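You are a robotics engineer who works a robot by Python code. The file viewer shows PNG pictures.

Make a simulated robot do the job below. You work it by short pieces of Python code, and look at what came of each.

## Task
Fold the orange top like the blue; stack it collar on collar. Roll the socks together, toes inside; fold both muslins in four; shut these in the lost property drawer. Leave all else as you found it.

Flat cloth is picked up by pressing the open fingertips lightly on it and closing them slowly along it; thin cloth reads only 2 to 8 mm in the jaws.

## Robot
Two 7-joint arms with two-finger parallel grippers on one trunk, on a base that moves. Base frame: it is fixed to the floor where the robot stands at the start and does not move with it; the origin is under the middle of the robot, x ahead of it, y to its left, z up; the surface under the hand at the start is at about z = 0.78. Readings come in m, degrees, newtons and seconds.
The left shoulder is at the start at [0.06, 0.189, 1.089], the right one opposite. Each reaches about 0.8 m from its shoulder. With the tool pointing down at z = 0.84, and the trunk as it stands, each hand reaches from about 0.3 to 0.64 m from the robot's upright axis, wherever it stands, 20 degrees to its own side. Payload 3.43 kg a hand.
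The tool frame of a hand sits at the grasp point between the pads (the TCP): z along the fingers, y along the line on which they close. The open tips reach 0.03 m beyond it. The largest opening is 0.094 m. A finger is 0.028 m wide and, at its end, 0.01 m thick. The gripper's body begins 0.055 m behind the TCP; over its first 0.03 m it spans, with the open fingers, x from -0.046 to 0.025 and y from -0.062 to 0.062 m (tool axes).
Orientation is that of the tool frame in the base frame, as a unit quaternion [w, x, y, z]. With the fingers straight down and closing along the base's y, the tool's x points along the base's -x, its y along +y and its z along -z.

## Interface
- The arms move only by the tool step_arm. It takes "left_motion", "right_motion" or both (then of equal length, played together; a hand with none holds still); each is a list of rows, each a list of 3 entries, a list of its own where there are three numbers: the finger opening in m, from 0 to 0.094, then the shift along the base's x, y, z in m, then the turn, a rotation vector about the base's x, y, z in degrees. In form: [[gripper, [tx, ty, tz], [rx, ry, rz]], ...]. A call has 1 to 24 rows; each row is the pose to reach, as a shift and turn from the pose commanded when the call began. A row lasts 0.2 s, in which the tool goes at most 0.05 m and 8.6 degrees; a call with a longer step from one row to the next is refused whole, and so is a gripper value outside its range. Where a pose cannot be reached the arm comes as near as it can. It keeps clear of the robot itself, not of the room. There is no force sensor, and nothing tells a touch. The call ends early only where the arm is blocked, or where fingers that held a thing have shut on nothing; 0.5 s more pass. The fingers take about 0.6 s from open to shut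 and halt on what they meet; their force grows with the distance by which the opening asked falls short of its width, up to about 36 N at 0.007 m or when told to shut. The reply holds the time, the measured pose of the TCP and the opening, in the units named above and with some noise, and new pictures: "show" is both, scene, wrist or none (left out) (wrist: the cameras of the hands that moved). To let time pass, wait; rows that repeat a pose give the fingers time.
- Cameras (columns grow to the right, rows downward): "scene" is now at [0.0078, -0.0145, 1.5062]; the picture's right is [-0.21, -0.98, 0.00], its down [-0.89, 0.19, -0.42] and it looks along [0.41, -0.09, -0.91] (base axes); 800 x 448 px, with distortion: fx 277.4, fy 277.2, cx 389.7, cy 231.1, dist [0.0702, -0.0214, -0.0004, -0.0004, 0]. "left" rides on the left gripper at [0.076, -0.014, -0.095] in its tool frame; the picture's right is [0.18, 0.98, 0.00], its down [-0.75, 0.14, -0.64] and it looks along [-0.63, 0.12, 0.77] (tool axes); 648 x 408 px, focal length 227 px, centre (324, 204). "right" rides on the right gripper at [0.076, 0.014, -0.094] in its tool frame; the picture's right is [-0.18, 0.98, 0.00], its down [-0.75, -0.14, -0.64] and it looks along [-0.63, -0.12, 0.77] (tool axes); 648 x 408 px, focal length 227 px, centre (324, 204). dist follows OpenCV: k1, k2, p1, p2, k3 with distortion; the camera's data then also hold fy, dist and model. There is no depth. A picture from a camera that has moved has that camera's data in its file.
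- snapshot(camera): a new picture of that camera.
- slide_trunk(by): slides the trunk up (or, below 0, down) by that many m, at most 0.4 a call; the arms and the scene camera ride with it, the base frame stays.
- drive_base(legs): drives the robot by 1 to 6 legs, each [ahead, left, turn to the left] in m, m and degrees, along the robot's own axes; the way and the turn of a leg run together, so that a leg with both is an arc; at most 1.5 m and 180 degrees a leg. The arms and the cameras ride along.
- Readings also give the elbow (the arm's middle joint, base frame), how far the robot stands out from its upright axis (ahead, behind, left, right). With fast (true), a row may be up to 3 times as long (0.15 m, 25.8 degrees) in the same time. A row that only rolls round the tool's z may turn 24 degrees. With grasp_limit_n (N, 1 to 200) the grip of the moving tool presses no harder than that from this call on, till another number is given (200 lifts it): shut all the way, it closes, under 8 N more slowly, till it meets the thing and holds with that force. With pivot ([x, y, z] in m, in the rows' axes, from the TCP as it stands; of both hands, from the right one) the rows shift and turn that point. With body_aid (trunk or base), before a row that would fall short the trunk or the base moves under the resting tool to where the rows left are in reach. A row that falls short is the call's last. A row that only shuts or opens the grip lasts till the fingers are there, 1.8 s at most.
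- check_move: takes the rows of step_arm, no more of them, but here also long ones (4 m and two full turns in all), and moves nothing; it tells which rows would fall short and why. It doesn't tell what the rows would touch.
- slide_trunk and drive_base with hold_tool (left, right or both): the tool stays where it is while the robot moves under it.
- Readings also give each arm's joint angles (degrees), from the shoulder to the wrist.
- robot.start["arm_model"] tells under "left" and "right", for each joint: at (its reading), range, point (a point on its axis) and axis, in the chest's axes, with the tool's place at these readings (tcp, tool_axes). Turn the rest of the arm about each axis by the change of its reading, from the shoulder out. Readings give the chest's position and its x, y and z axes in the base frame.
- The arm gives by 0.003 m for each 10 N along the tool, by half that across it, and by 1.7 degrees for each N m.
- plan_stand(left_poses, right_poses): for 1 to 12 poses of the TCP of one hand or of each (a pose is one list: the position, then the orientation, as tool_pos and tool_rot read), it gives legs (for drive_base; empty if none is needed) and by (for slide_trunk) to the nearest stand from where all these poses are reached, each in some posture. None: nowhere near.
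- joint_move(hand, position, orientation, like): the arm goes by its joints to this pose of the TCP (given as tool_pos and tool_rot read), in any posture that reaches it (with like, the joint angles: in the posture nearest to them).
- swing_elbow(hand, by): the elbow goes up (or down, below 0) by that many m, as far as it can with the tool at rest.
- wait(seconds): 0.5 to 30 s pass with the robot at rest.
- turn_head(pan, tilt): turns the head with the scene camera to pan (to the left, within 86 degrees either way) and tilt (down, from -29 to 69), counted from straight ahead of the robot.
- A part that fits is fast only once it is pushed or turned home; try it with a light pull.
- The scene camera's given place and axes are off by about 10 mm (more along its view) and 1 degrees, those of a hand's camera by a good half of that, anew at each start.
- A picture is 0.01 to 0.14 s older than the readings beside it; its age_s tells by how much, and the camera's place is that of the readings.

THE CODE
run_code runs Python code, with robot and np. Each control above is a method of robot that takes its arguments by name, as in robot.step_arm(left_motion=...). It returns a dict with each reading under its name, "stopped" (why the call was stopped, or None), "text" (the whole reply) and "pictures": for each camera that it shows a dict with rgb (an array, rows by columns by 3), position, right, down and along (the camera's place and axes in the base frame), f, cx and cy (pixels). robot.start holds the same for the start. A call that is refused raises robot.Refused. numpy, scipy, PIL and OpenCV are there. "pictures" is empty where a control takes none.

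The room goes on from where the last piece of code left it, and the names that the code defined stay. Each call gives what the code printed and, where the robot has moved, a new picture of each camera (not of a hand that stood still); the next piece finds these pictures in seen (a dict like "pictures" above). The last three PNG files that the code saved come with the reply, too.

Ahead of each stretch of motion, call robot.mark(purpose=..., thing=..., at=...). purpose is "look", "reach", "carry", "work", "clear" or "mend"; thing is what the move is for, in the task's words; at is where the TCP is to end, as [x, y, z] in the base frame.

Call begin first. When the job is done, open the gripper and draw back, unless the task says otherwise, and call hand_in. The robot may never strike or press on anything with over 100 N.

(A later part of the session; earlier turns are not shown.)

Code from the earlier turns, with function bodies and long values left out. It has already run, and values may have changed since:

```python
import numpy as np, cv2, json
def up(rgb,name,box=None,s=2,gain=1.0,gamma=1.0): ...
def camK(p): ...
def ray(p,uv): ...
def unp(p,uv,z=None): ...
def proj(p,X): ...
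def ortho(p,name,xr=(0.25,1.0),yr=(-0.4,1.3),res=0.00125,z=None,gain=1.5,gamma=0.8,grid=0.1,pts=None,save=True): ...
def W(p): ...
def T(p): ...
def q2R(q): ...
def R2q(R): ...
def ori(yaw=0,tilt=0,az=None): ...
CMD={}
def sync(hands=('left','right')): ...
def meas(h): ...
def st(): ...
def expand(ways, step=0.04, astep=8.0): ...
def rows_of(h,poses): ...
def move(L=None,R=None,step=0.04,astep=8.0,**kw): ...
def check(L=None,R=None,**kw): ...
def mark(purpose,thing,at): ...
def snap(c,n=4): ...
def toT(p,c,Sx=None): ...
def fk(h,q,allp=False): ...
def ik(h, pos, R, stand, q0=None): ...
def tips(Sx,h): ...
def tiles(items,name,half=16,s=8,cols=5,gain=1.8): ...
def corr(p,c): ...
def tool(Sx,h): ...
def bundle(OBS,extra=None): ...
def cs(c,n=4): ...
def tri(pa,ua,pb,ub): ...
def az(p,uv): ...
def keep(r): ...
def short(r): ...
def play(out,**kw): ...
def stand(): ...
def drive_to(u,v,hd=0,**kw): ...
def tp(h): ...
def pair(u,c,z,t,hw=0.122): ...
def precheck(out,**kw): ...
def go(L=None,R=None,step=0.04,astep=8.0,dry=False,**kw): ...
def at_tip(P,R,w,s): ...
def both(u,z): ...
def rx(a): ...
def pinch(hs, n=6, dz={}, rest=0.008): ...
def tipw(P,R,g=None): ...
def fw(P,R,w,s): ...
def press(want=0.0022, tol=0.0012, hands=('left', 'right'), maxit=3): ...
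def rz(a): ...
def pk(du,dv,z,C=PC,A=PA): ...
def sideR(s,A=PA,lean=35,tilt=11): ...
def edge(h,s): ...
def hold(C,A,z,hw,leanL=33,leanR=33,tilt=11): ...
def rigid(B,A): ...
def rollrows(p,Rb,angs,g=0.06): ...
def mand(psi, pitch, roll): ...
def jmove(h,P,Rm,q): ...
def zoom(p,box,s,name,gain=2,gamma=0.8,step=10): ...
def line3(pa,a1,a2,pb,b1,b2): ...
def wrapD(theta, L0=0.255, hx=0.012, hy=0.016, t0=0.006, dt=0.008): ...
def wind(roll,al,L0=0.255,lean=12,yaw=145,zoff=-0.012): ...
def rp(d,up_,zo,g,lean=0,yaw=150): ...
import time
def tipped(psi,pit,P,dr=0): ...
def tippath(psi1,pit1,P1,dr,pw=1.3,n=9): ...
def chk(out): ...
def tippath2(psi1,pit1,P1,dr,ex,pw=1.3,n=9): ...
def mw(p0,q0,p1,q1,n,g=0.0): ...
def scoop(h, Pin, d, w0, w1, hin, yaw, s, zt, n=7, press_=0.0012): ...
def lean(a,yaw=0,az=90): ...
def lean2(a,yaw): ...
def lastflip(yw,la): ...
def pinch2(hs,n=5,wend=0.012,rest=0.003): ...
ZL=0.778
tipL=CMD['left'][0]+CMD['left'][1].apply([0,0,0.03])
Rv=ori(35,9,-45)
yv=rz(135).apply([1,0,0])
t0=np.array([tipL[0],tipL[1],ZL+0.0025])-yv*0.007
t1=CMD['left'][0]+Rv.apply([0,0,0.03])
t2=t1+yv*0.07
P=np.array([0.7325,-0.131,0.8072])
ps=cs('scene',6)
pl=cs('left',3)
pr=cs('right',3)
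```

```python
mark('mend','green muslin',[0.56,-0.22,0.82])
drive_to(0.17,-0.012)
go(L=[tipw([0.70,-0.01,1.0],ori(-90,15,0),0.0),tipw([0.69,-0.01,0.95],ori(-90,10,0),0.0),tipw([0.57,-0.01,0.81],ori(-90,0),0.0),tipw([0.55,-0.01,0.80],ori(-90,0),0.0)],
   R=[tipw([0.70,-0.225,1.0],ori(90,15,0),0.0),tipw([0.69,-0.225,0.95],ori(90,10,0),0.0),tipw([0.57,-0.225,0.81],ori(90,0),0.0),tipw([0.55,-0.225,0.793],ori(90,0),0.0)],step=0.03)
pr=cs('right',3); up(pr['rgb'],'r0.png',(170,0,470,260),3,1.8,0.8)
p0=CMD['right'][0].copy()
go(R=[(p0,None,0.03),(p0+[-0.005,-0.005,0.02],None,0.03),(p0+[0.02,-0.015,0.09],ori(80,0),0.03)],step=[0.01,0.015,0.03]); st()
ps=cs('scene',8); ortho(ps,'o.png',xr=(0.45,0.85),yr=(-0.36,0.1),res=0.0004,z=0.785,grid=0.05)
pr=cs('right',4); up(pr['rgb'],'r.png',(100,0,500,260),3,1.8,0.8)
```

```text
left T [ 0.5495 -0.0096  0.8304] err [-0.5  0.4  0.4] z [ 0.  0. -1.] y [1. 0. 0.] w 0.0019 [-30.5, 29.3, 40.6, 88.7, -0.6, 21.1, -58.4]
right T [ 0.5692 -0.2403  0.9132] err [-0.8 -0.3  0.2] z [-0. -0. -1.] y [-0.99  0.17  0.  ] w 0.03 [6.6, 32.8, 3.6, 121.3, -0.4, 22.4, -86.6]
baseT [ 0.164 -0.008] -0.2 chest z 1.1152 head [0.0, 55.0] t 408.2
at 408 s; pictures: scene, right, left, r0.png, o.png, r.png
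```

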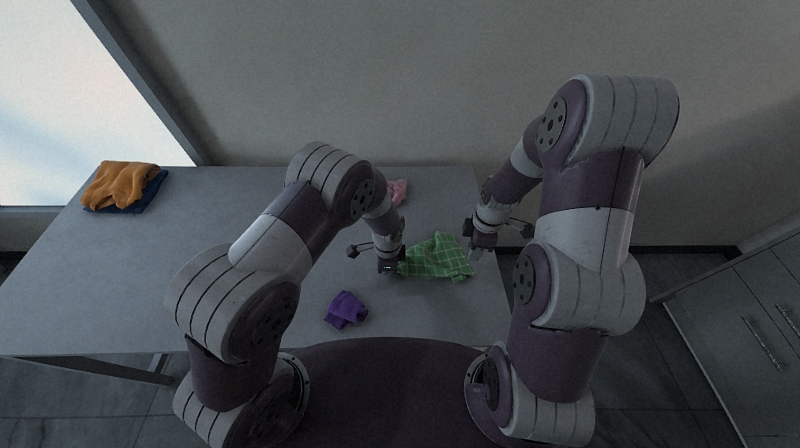

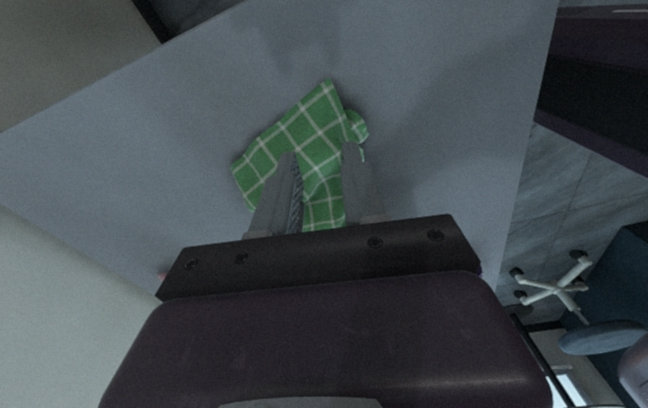

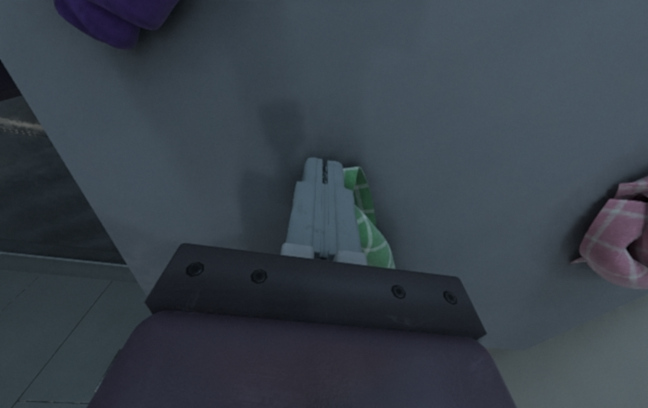

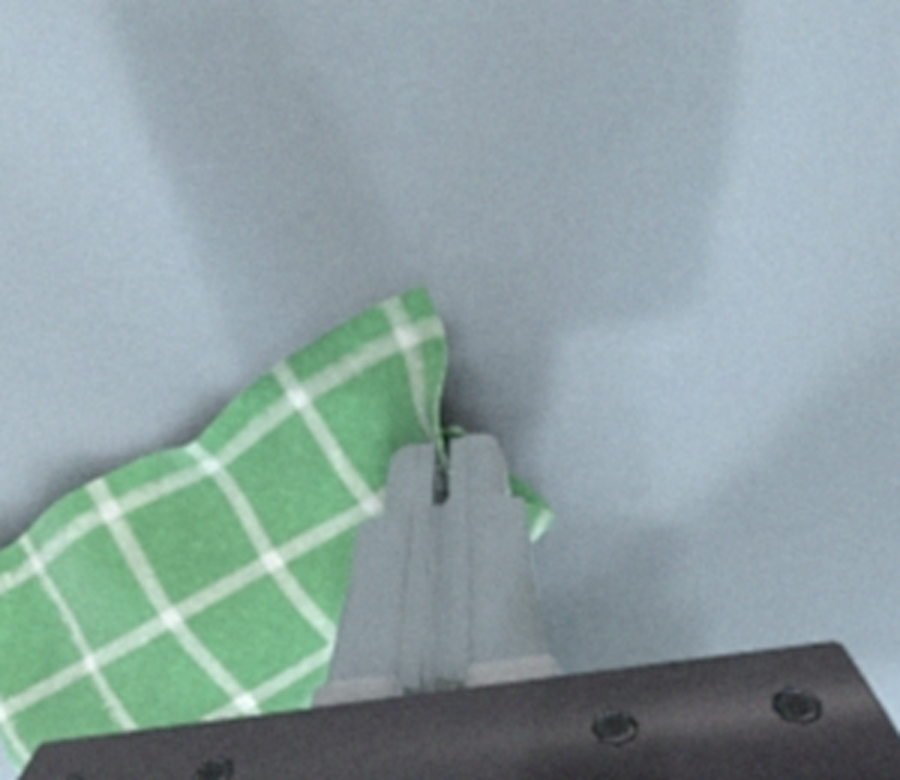

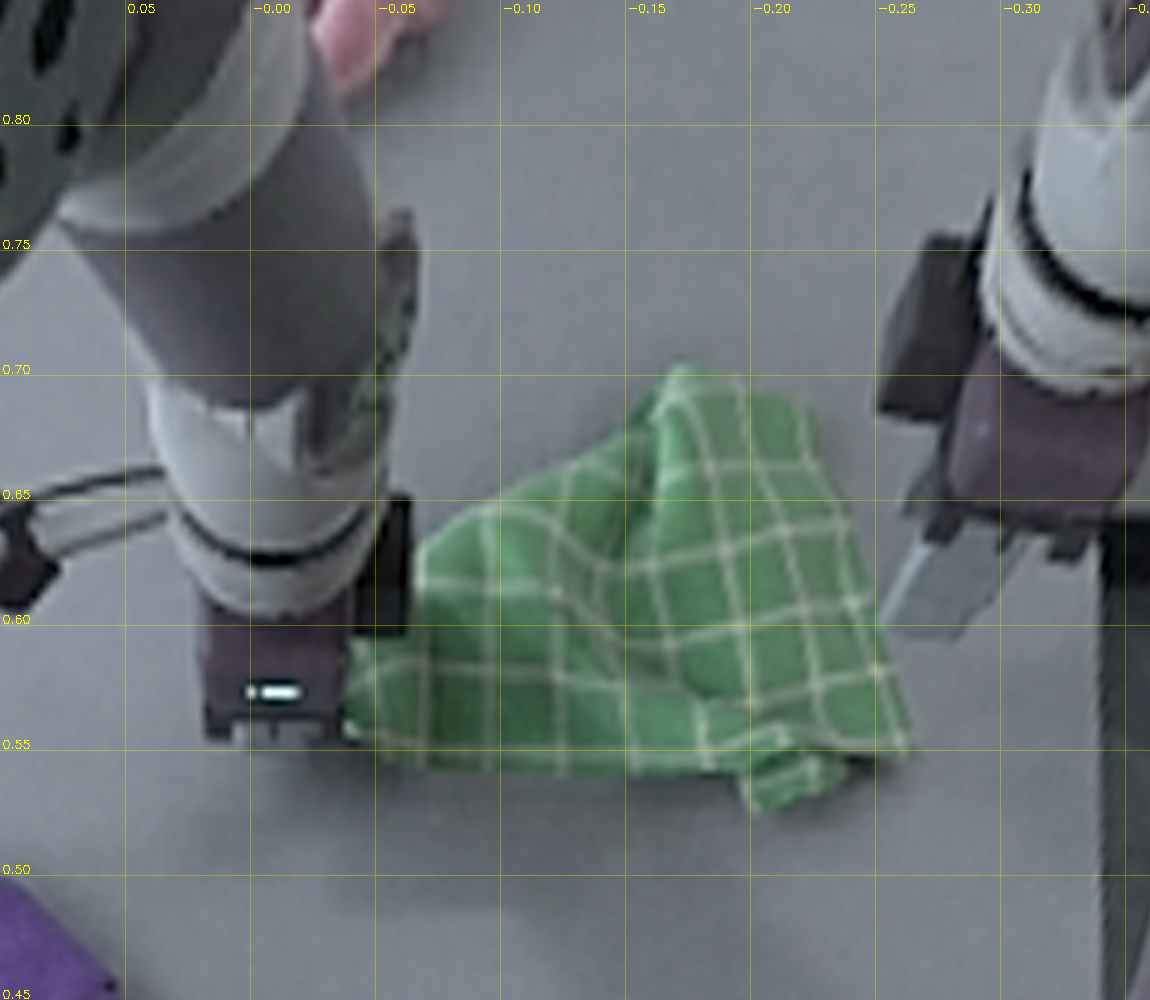

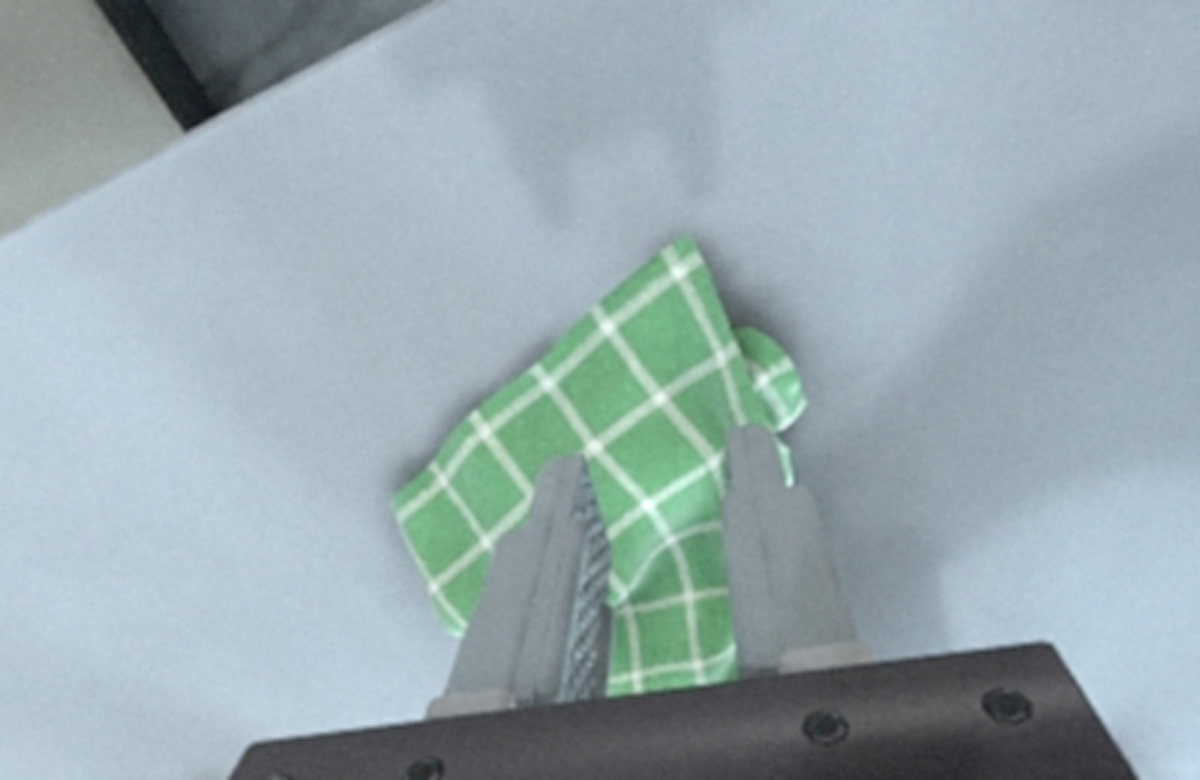

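```python
C=unp(pr,(328.3,78),0.784); print(C,unp(pr,(100+735/3,325/3),0.784),unp(pr,(100+600/3,307/3),0.784))
P=np.array([C[0]+0.017,C[1]+0.010,0.8105])
go(R=[(P+[0,0,0.015],ori(97,0),0.024),(P,)],step=[0.03,0.008])
press(hands=('right',),want=0.002,tol=0.0008)
pinch2({'right':0},n=3); st()
p0=CMD['right'][0].copy()
go(R=[(p0+[0,0.004,0.05],ori(90,0))],L=[(CMD['left'][0]+[0,0,0.03],)],step=0.02)
ps=cs('scene',6); ortho(ps,'o.png',xr=(0.45,0.85),yr=(-0.36,0.1),res=0.0004,z=0.785,grid=0.05)
pr=cs('right',4); up(pr['rgb'],'r.png',(170,40,470,260),4,1.8,0.8)
```

```text
[ 0.55241869 -0.27070148  0.784     ] [ 0.54565154 -0.239564    0.784     ] [ 0.58560569 -0.26013781  0.784     ]
press {'right': (np.float64(0.8126), np.float64(2.1))}
left T [ 0.5494 -0.0096  0.8305] err [-0.6  0.4  0.5] z [ 0.  0. -1.] y [1. 0. 0.] w 0.0019 [-30.5, 29.3, 40.6, 88.7, -0.6, 21.1, -58.4]
right T [ 0.569  -0.2607  0.8127] err [-0.4  0.   2.2] z [ 0. -0. -1.] y [-0.99 -0.12 -0.  ] w 0.0014 [10.0, 47.1, 10.0, 114.0, -0.9, 8.5, -106.3]
baseT [ 0.164 -0.008] -0.2 chest z 1.1153 head [0.0, 55.0] t 411.6
at 413 s; pictures: scene, right, left, o.png, r.png
```

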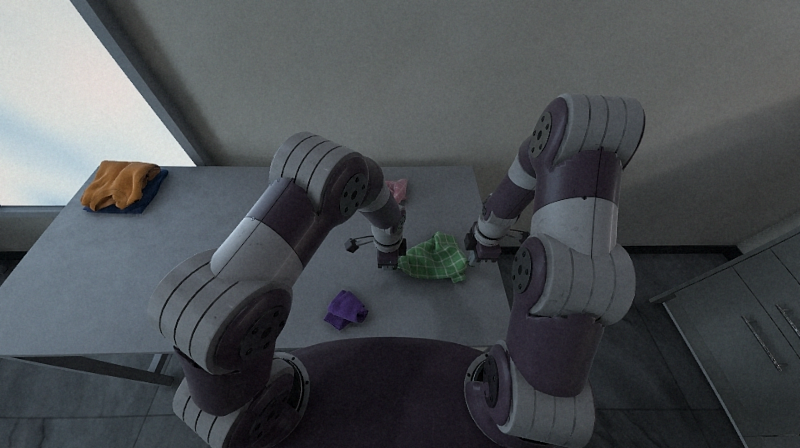

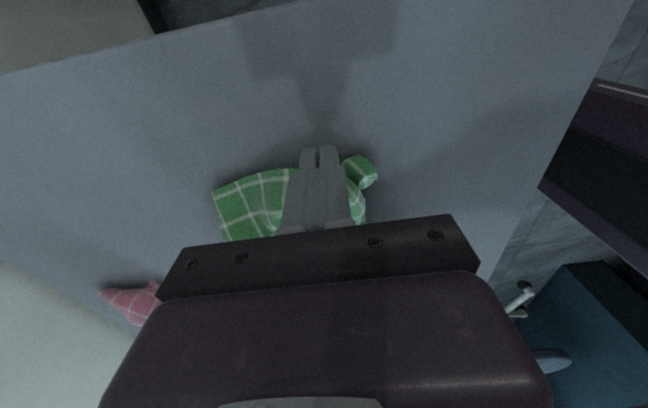

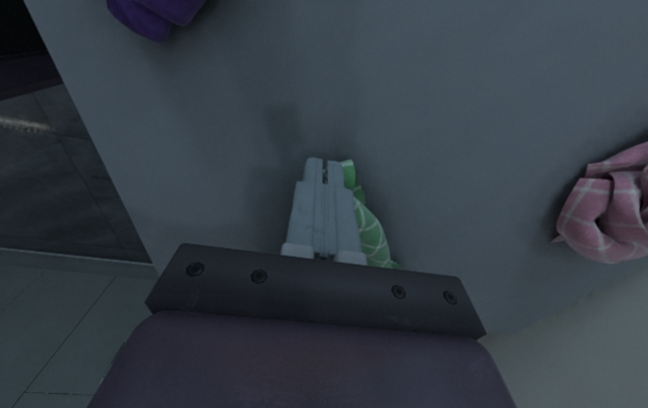

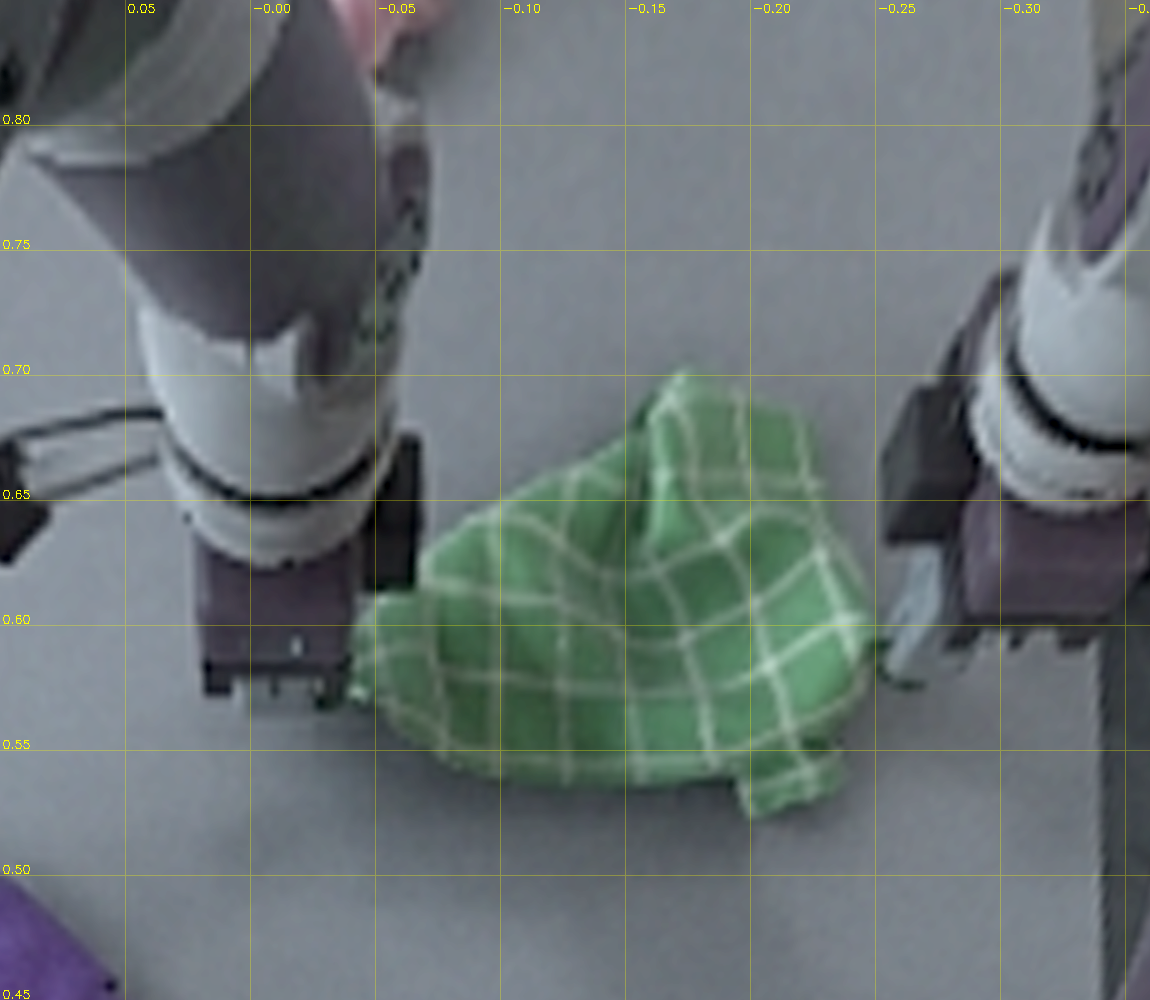

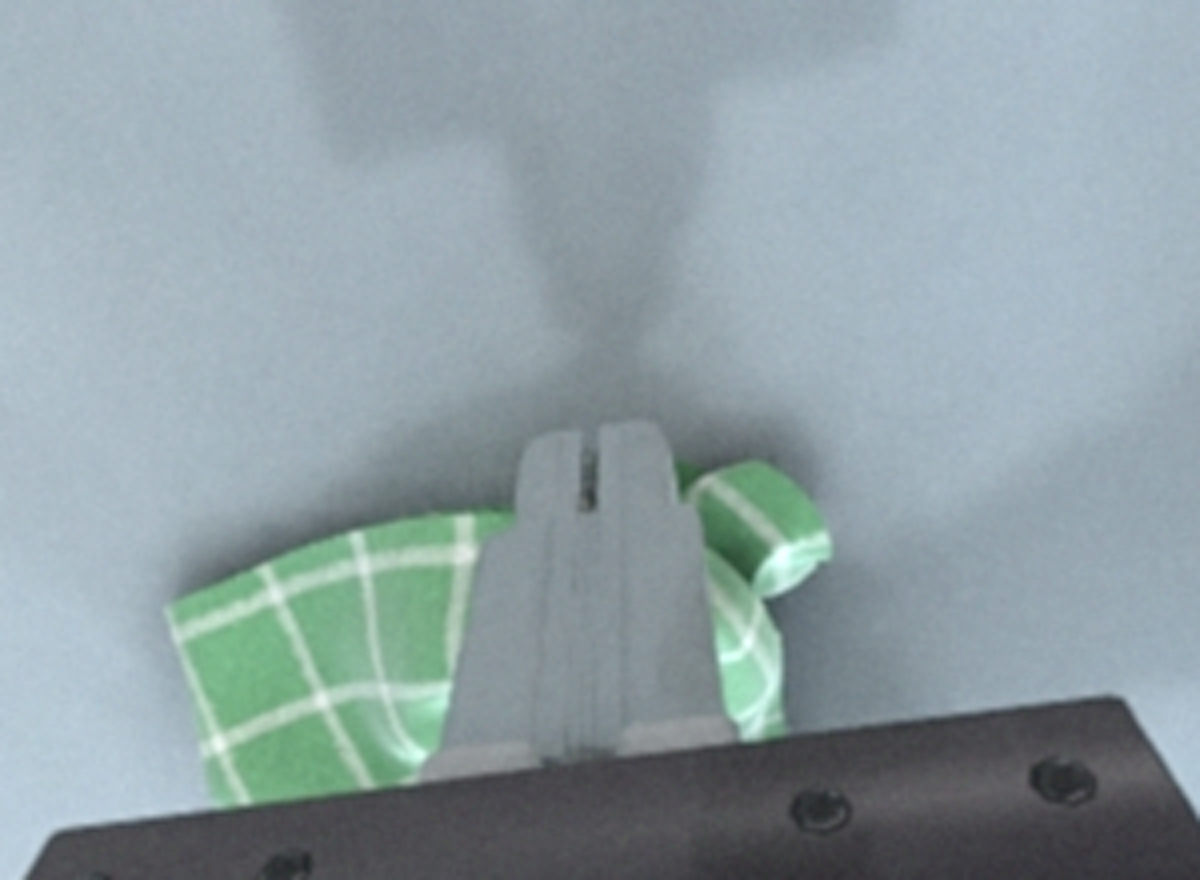

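```python
mark('work','green muslin',[0.62,-0.16,1.13])
go(L=[tipw([0.59,-0.02,0.95],ori(-90,8,0),0.0),tipw([0.62,-0.035,1.11],ori(-90,22,0),0.0)],R=[tipw([0.59,-0.275,0.955],ori(90,8,0),0.0),tipw([0.62,-0.29,1.115],ori(90,22,0),0.0)],step=0.035)
st(); time.sleep(1.5)
ps=cs('scene',6); zoom(ps,(370,150,560,310),6,'s.png',gain=1.9)
pl=cs('left',3); pr=cs('right',3); up(pl['rgb'],'l.png',(170,0,470,260),3,2.2,0.8); up(pr['rgb'],'r.png',(170,0,470,260),3,1.8,0.8)
```

```text
left T [ 0.6084 -0.0348  1.1378] err [-0.4  0.2 -0. ] z [ 0.38  0.   -0.93] y [ 0.93 -0.    0.38] w 0.0019 [-35.1, 3.3, 21.3, 88.7, -16.7, 49.7, -45.6]
right T [ 0.6079 -0.2901  1.1431] err [-0.9 -0.1  0.3] z [ 0.37 -0.   -0.93] y [-0.93 -0.   -0.37] w 0.0014 [16.3, 8.1, -6.7, 116.6, 9.0, 41.4, -112.4]
baseT [ 0.164 -0.008] -0.2 chest z 1.1154 head [0.0, 55.0] t 415.6
at 418 s; pictures: scene, right, left, s.png, l.png, r.png
```

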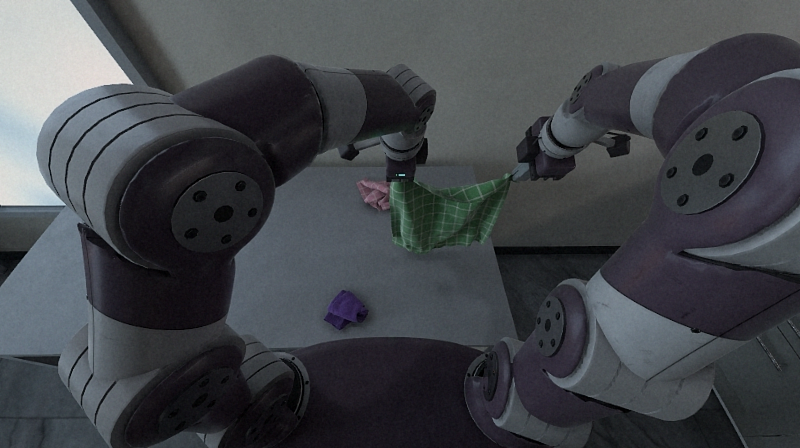

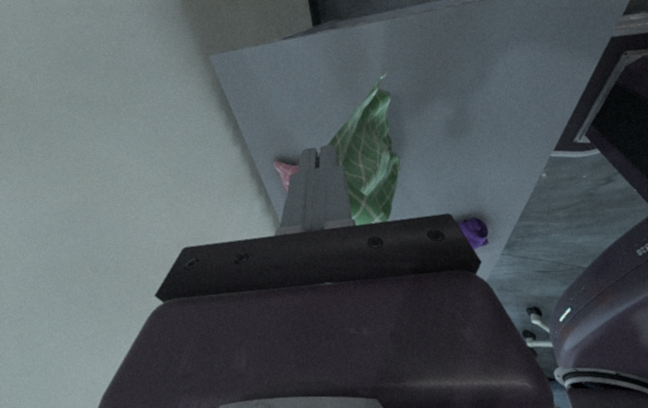

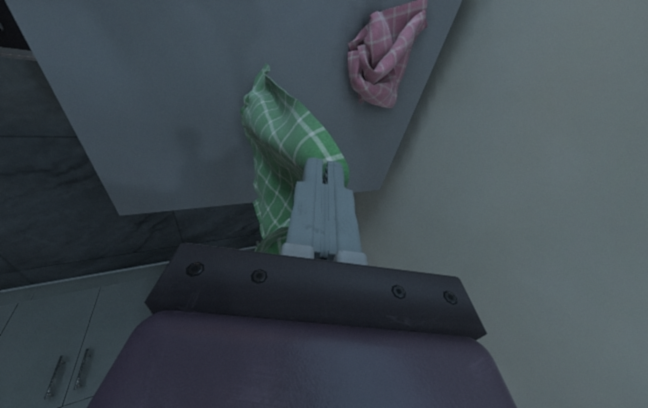

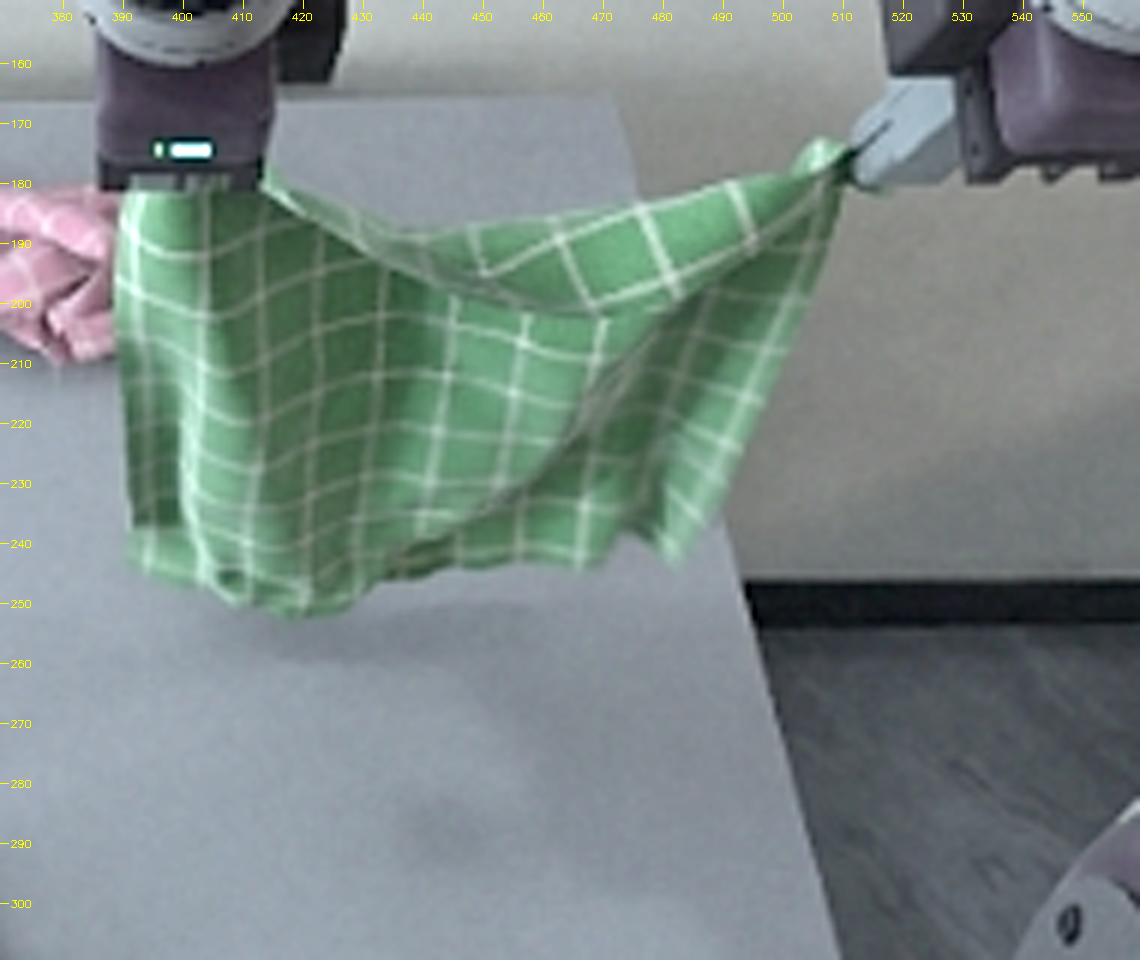

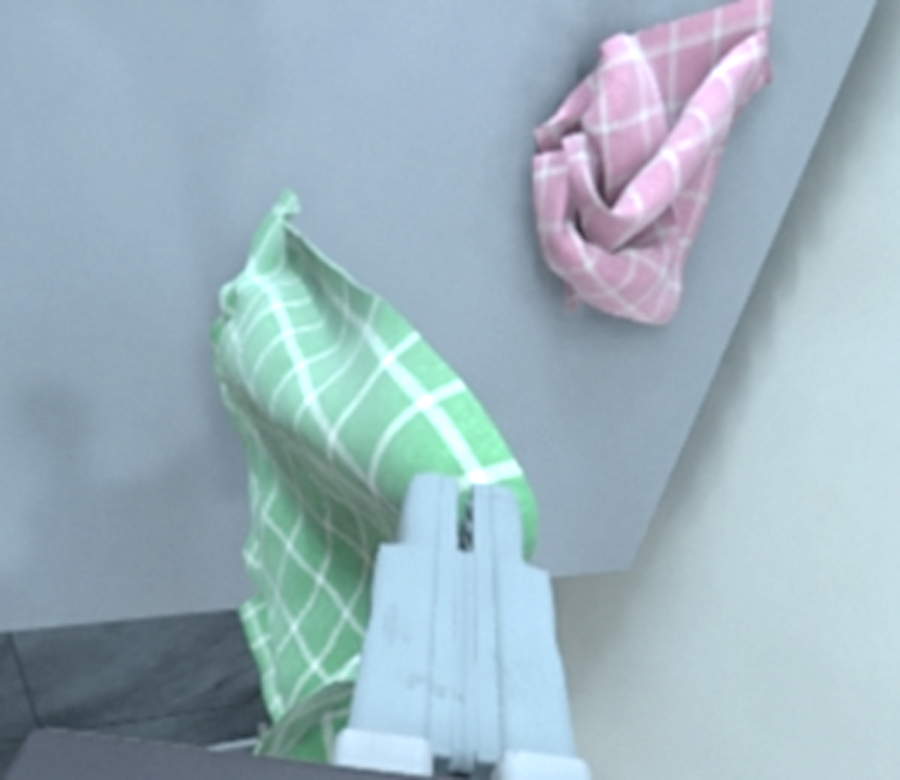

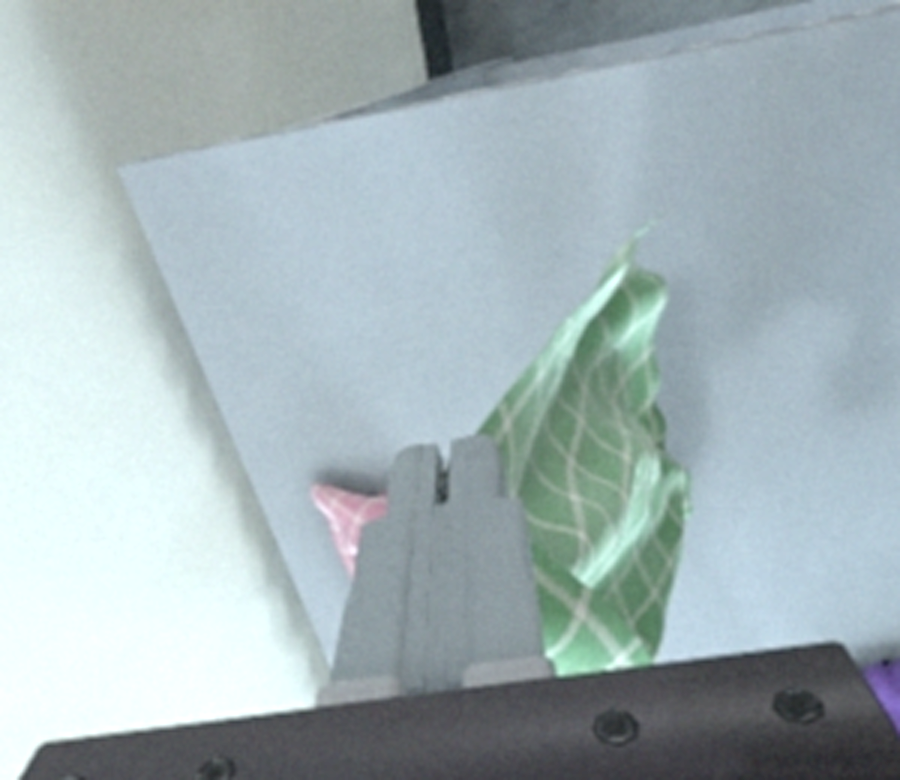

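```python
drive_to(0.075,-0.08)
vl,vr=-0.025,-0.295
def two(u,z,t,vl_=None,vr_=None,g=0.0,az=0):
    a=vl if vl_ is None else vl_; b=vr if vr_ is None else vr_
    return tipw([u,a,z],ori(-90,t,az),g),tipw([u,b,z+0.004],ori(90,t,az),g)
def go2(ws,**k): return go(L=[w[0] for w in ws],R=[w[1] for w in ws],**k)
go2([two(0.46,1.10,18)],step=0.02); st(); time.sleep(1.0)
ps=cs('scene',4); zoom(ps,(340,170,540,350),5,'s.png',gain=1.9)
```

```text
left T [ 0.4491 -0.0252  1.1289] err [-1.7 -0.2  0.4] z [ 0.31 -0.   -0.95] y [0.95 0.   0.31] w 0.0019 [-28.6, -5.7, 8.6, 117.7, -12.3, 43.9, -53.6]
right T [ 0.4506 -0.2951  1.1332] err [-0.1 -0.1  0.7] z [ 0.31  0.   -0.95] y [-0.95 -0.   -0.31] w 0.0014 [6.1, -6.5, -0.6, 127.7, 3.1, 41.5, -98.3]
baseT [ 0.081 -0.079] -0.2 chest z 1.1163 head [0.0, 55.0] t 423.5
at 424 s; pictures: scene, right, left, s.png
```

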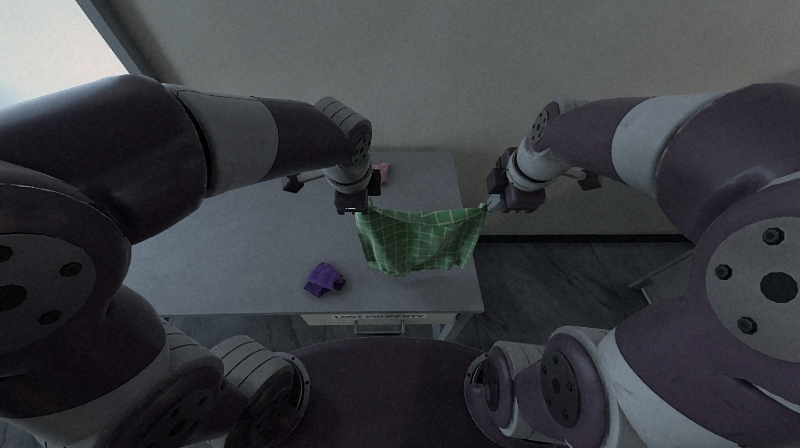

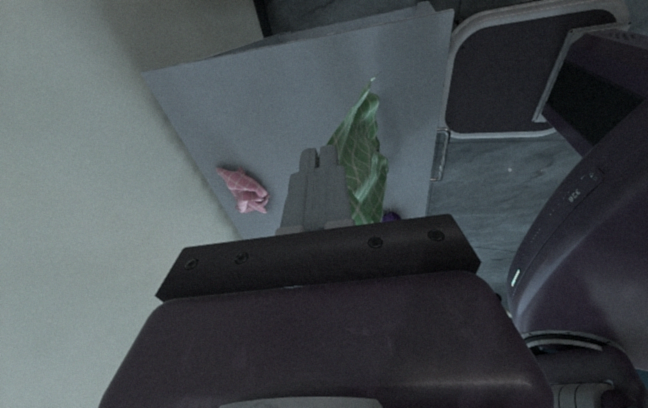

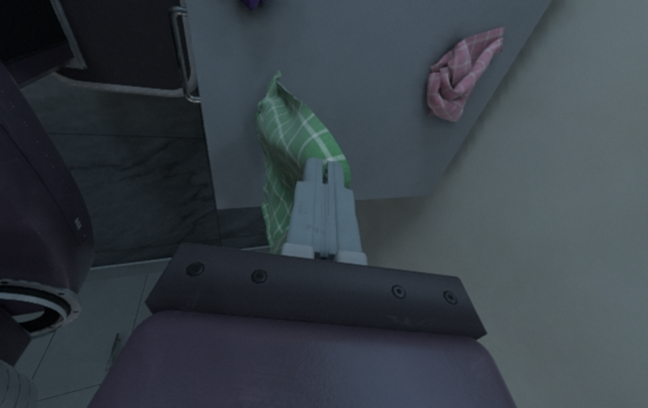

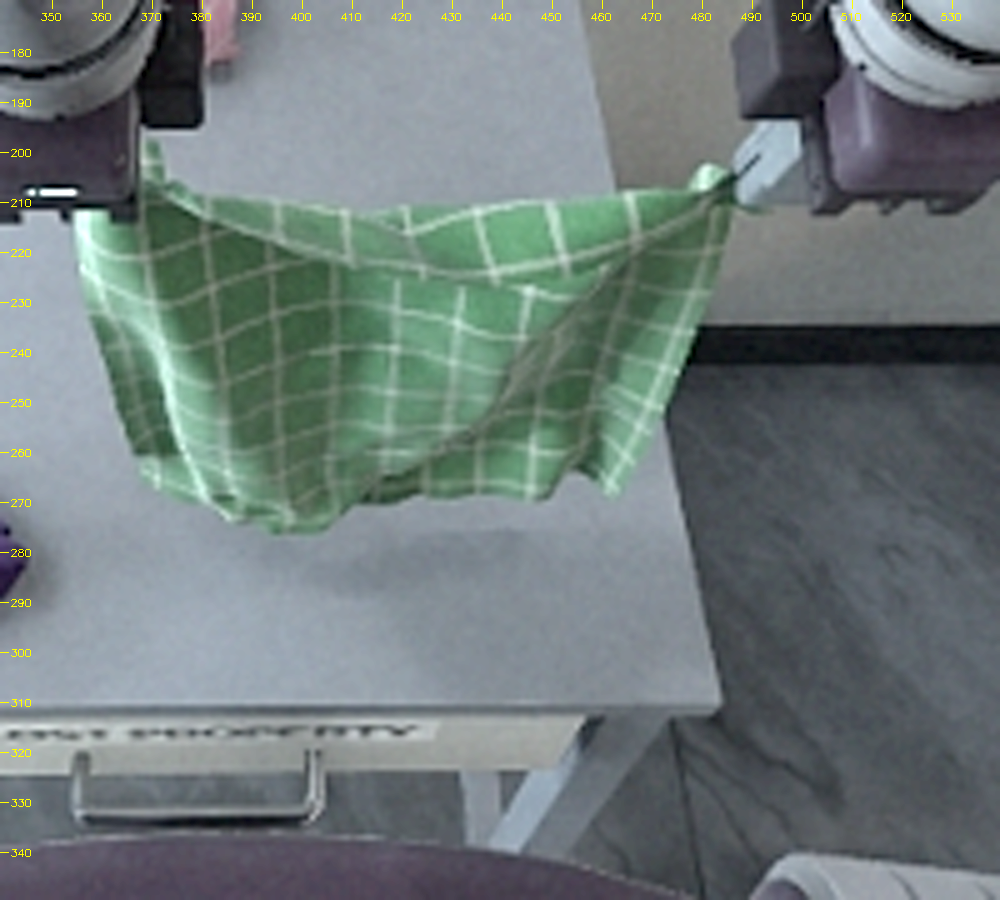

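```python
vl,vr=-0.02,-0.298
go2([two(0.42,1.075,14),two(0.45,1.045,14),two(0.54,0.975,14),two(0.64,0.885,14),two(0.70,0.815,14)],step=0.022); st()
ps=cs('scene',8); ortho(ps,'o.png',xr=(0.33,0.76),yr=(-0.38,0.08),res=0.0004,z=0.777,grid=0.05)
pl=cs('left',3); pr=cs('right',3); up(pl['rgb'],'l.png',None,1.5,2.2,0.8); up(pr['rgb'],'r.png',None,1.5,1.8,0.8)
```

```text
left T [ 0.6921 -0.02    0.8447] err [-0.7  0.   0.6] z [ 0.24 -0.   -0.97] y [0.97 0.   0.24] w 0.0019 [-14.3, 64.0, 2.8, 69.2, -6.7, 30.4, -70.1]
right T [ 0.6932 -0.2981  0.8485] err [ 0.4 -0.1  0.4] z [ 0.24 -0.   -0.97] y [-0.97 -0.   -0.24] w 0.0014 [3.1, 62.0, 1.4, 75.7, 1.4, 26.7, -94.7]
baseT [ 0.081 -0.079] -0.2 chest z 1.1155 head [0.0, 55.0] t 429.6
at 430 s; pictures: scene, right, left, o.png, l.png, r.png
```

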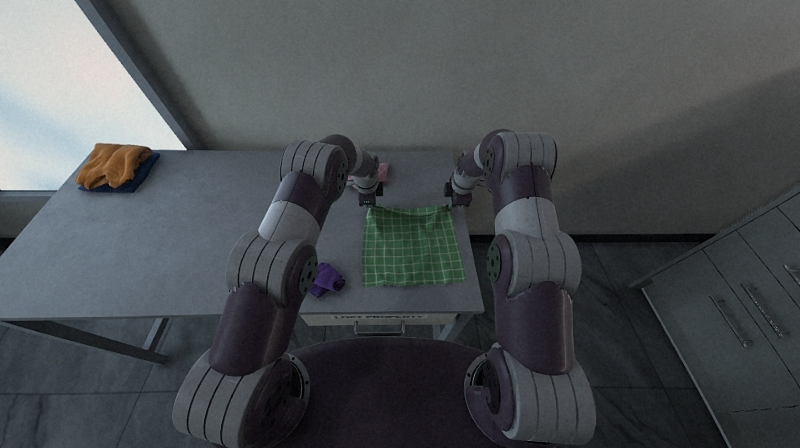

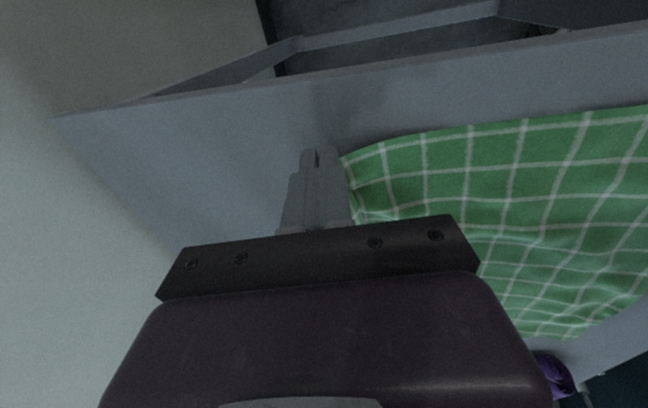

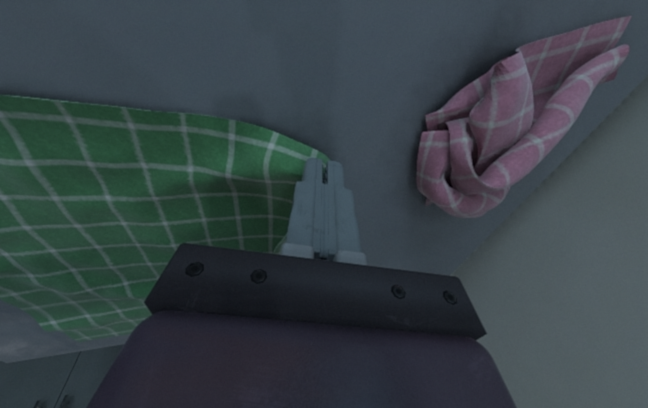

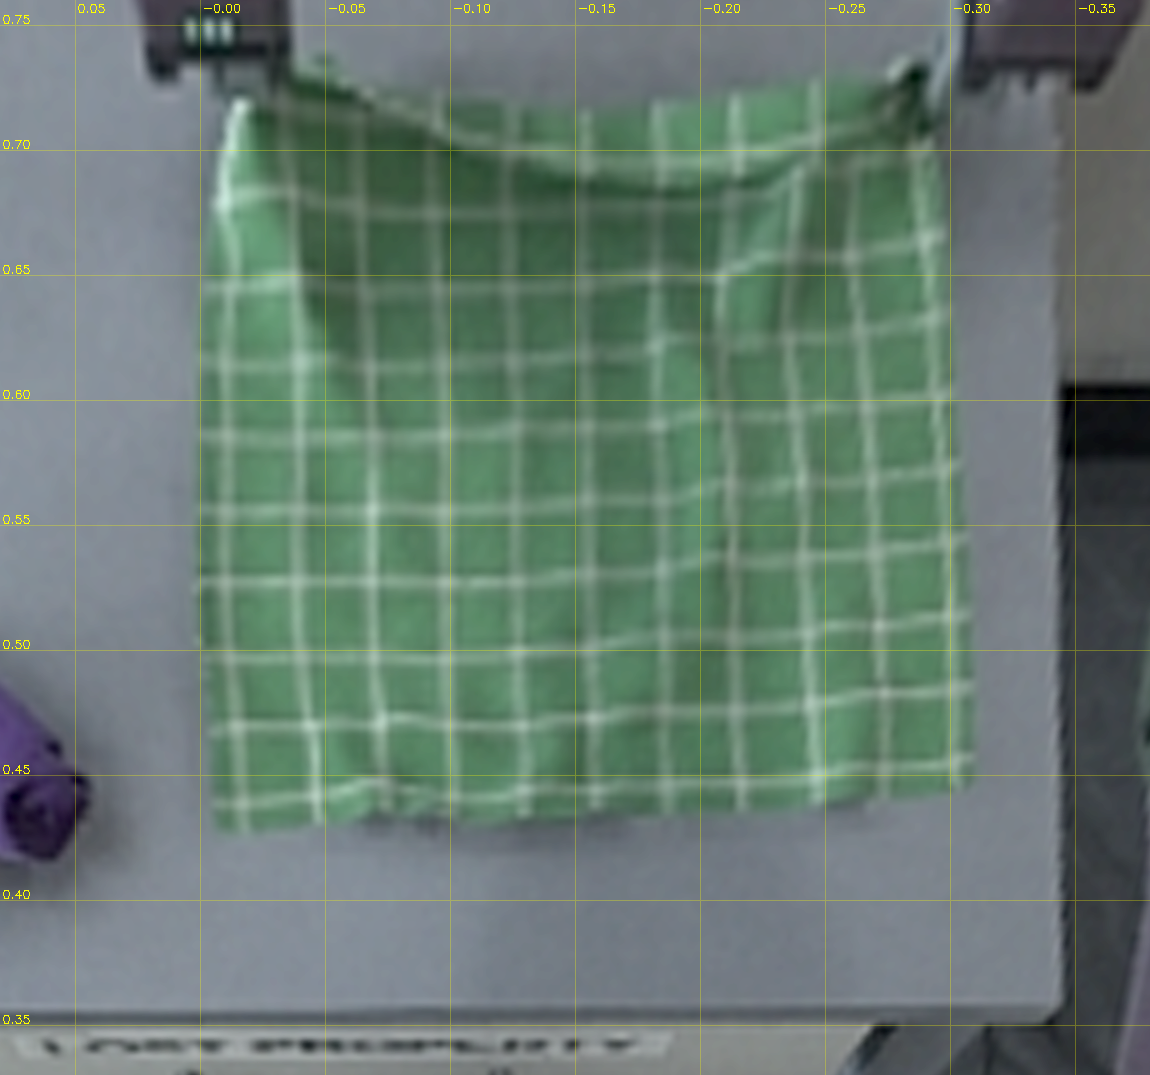

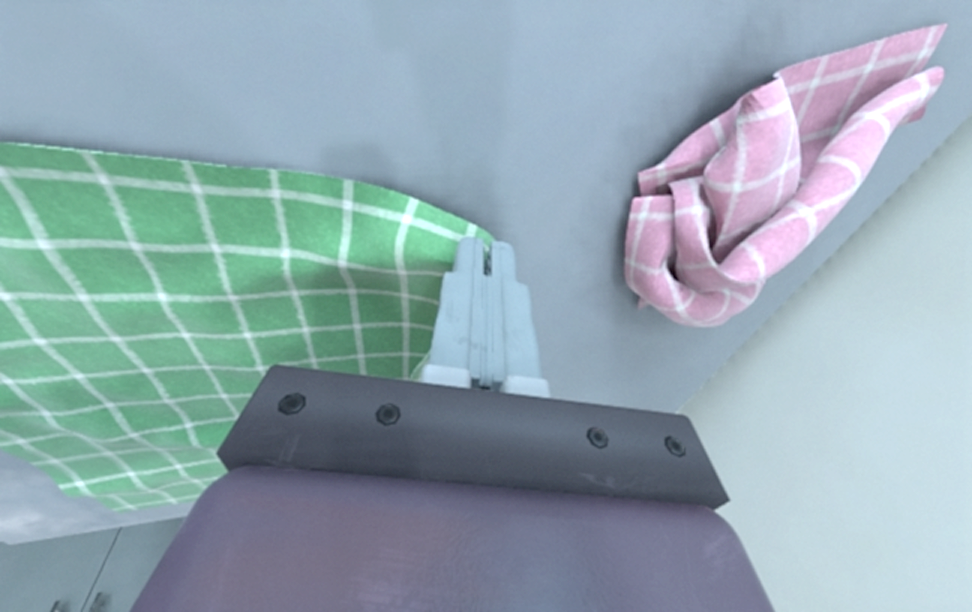

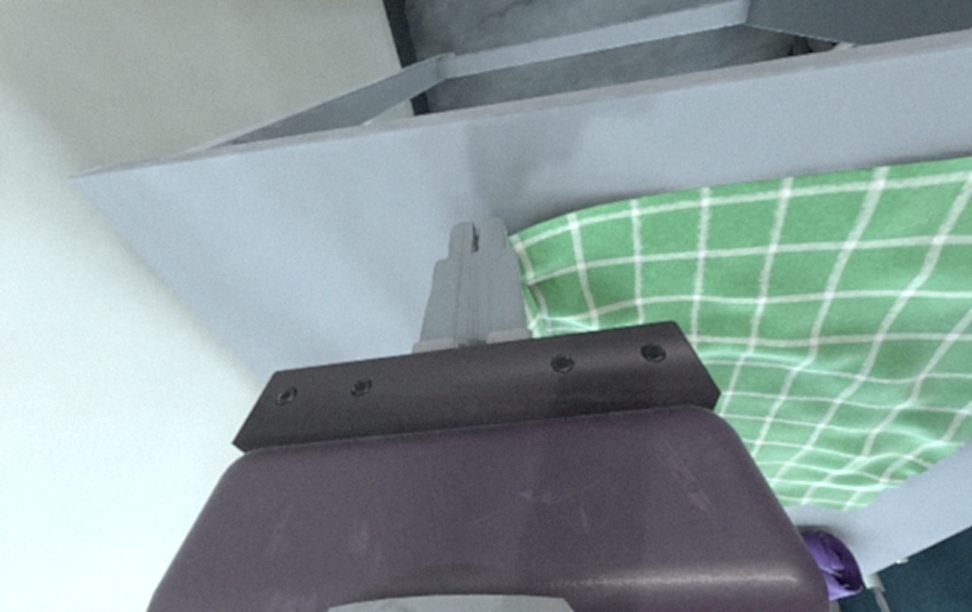

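```python
def two2(ul,ur,z,t,g=0.0): return tipw([ul,vl,z],ori(-90,t,0),g),tipw([ur,vr,z+0.004],ori(90,t,0),g)
vl,vr=-0.022,-0.301
mark('work','green muslin',[0.46,-0.16,0.82])
go2([two2(0.665,0.672,0.865,12),two2(0.60,0.612,0.885,10),two2(0.535,0.552,0.87,8),two2(0.48,0.50,0.83,8),two2(0.458,0.478,0.793,8)],step=0.022); st()
ps=cs('scene',8); ortho(ps,'o.png',xr=(0.33,0.66),yr=(-0.38,0.08),res=0.0004,z=0.777,grid=0.05)
pl=cs('left',3); pr=cs('right',3); up(pl['rgb'],'l.png',(170,40,520,260),3,2.2,0.8); up(pr['rgb'],'r.png',(120,40,470,260),3,1.8,0.8)
```

```text
left T [ 0.453  -0.0221  0.8233] err [-0.8 -0.1  0.6] z [ 0.14 -0.   -0.99] y [0.99 0.   0.14] w 0.0019 [-24.6, 23.0, 46.5, 99.0, -37.6, 5.2, -27.9]
right T [ 0.4736 -0.3008  0.8273] err [-0.2  0.2  0.6] z [ 0.14  0.   -0.99] y [-0.99 -0.01 -0.14] w 0.0014 [5.9, 22.9, 44.6, 102.1, 21.7, 2.4, -117.9]
baseT [ 0.081 -0.079] -0.2 chest z 1.1156 head [0.0, 55.0] t 433.3
at 434 s; pictures: scene, right, left, o.png, l.png, r.png
```

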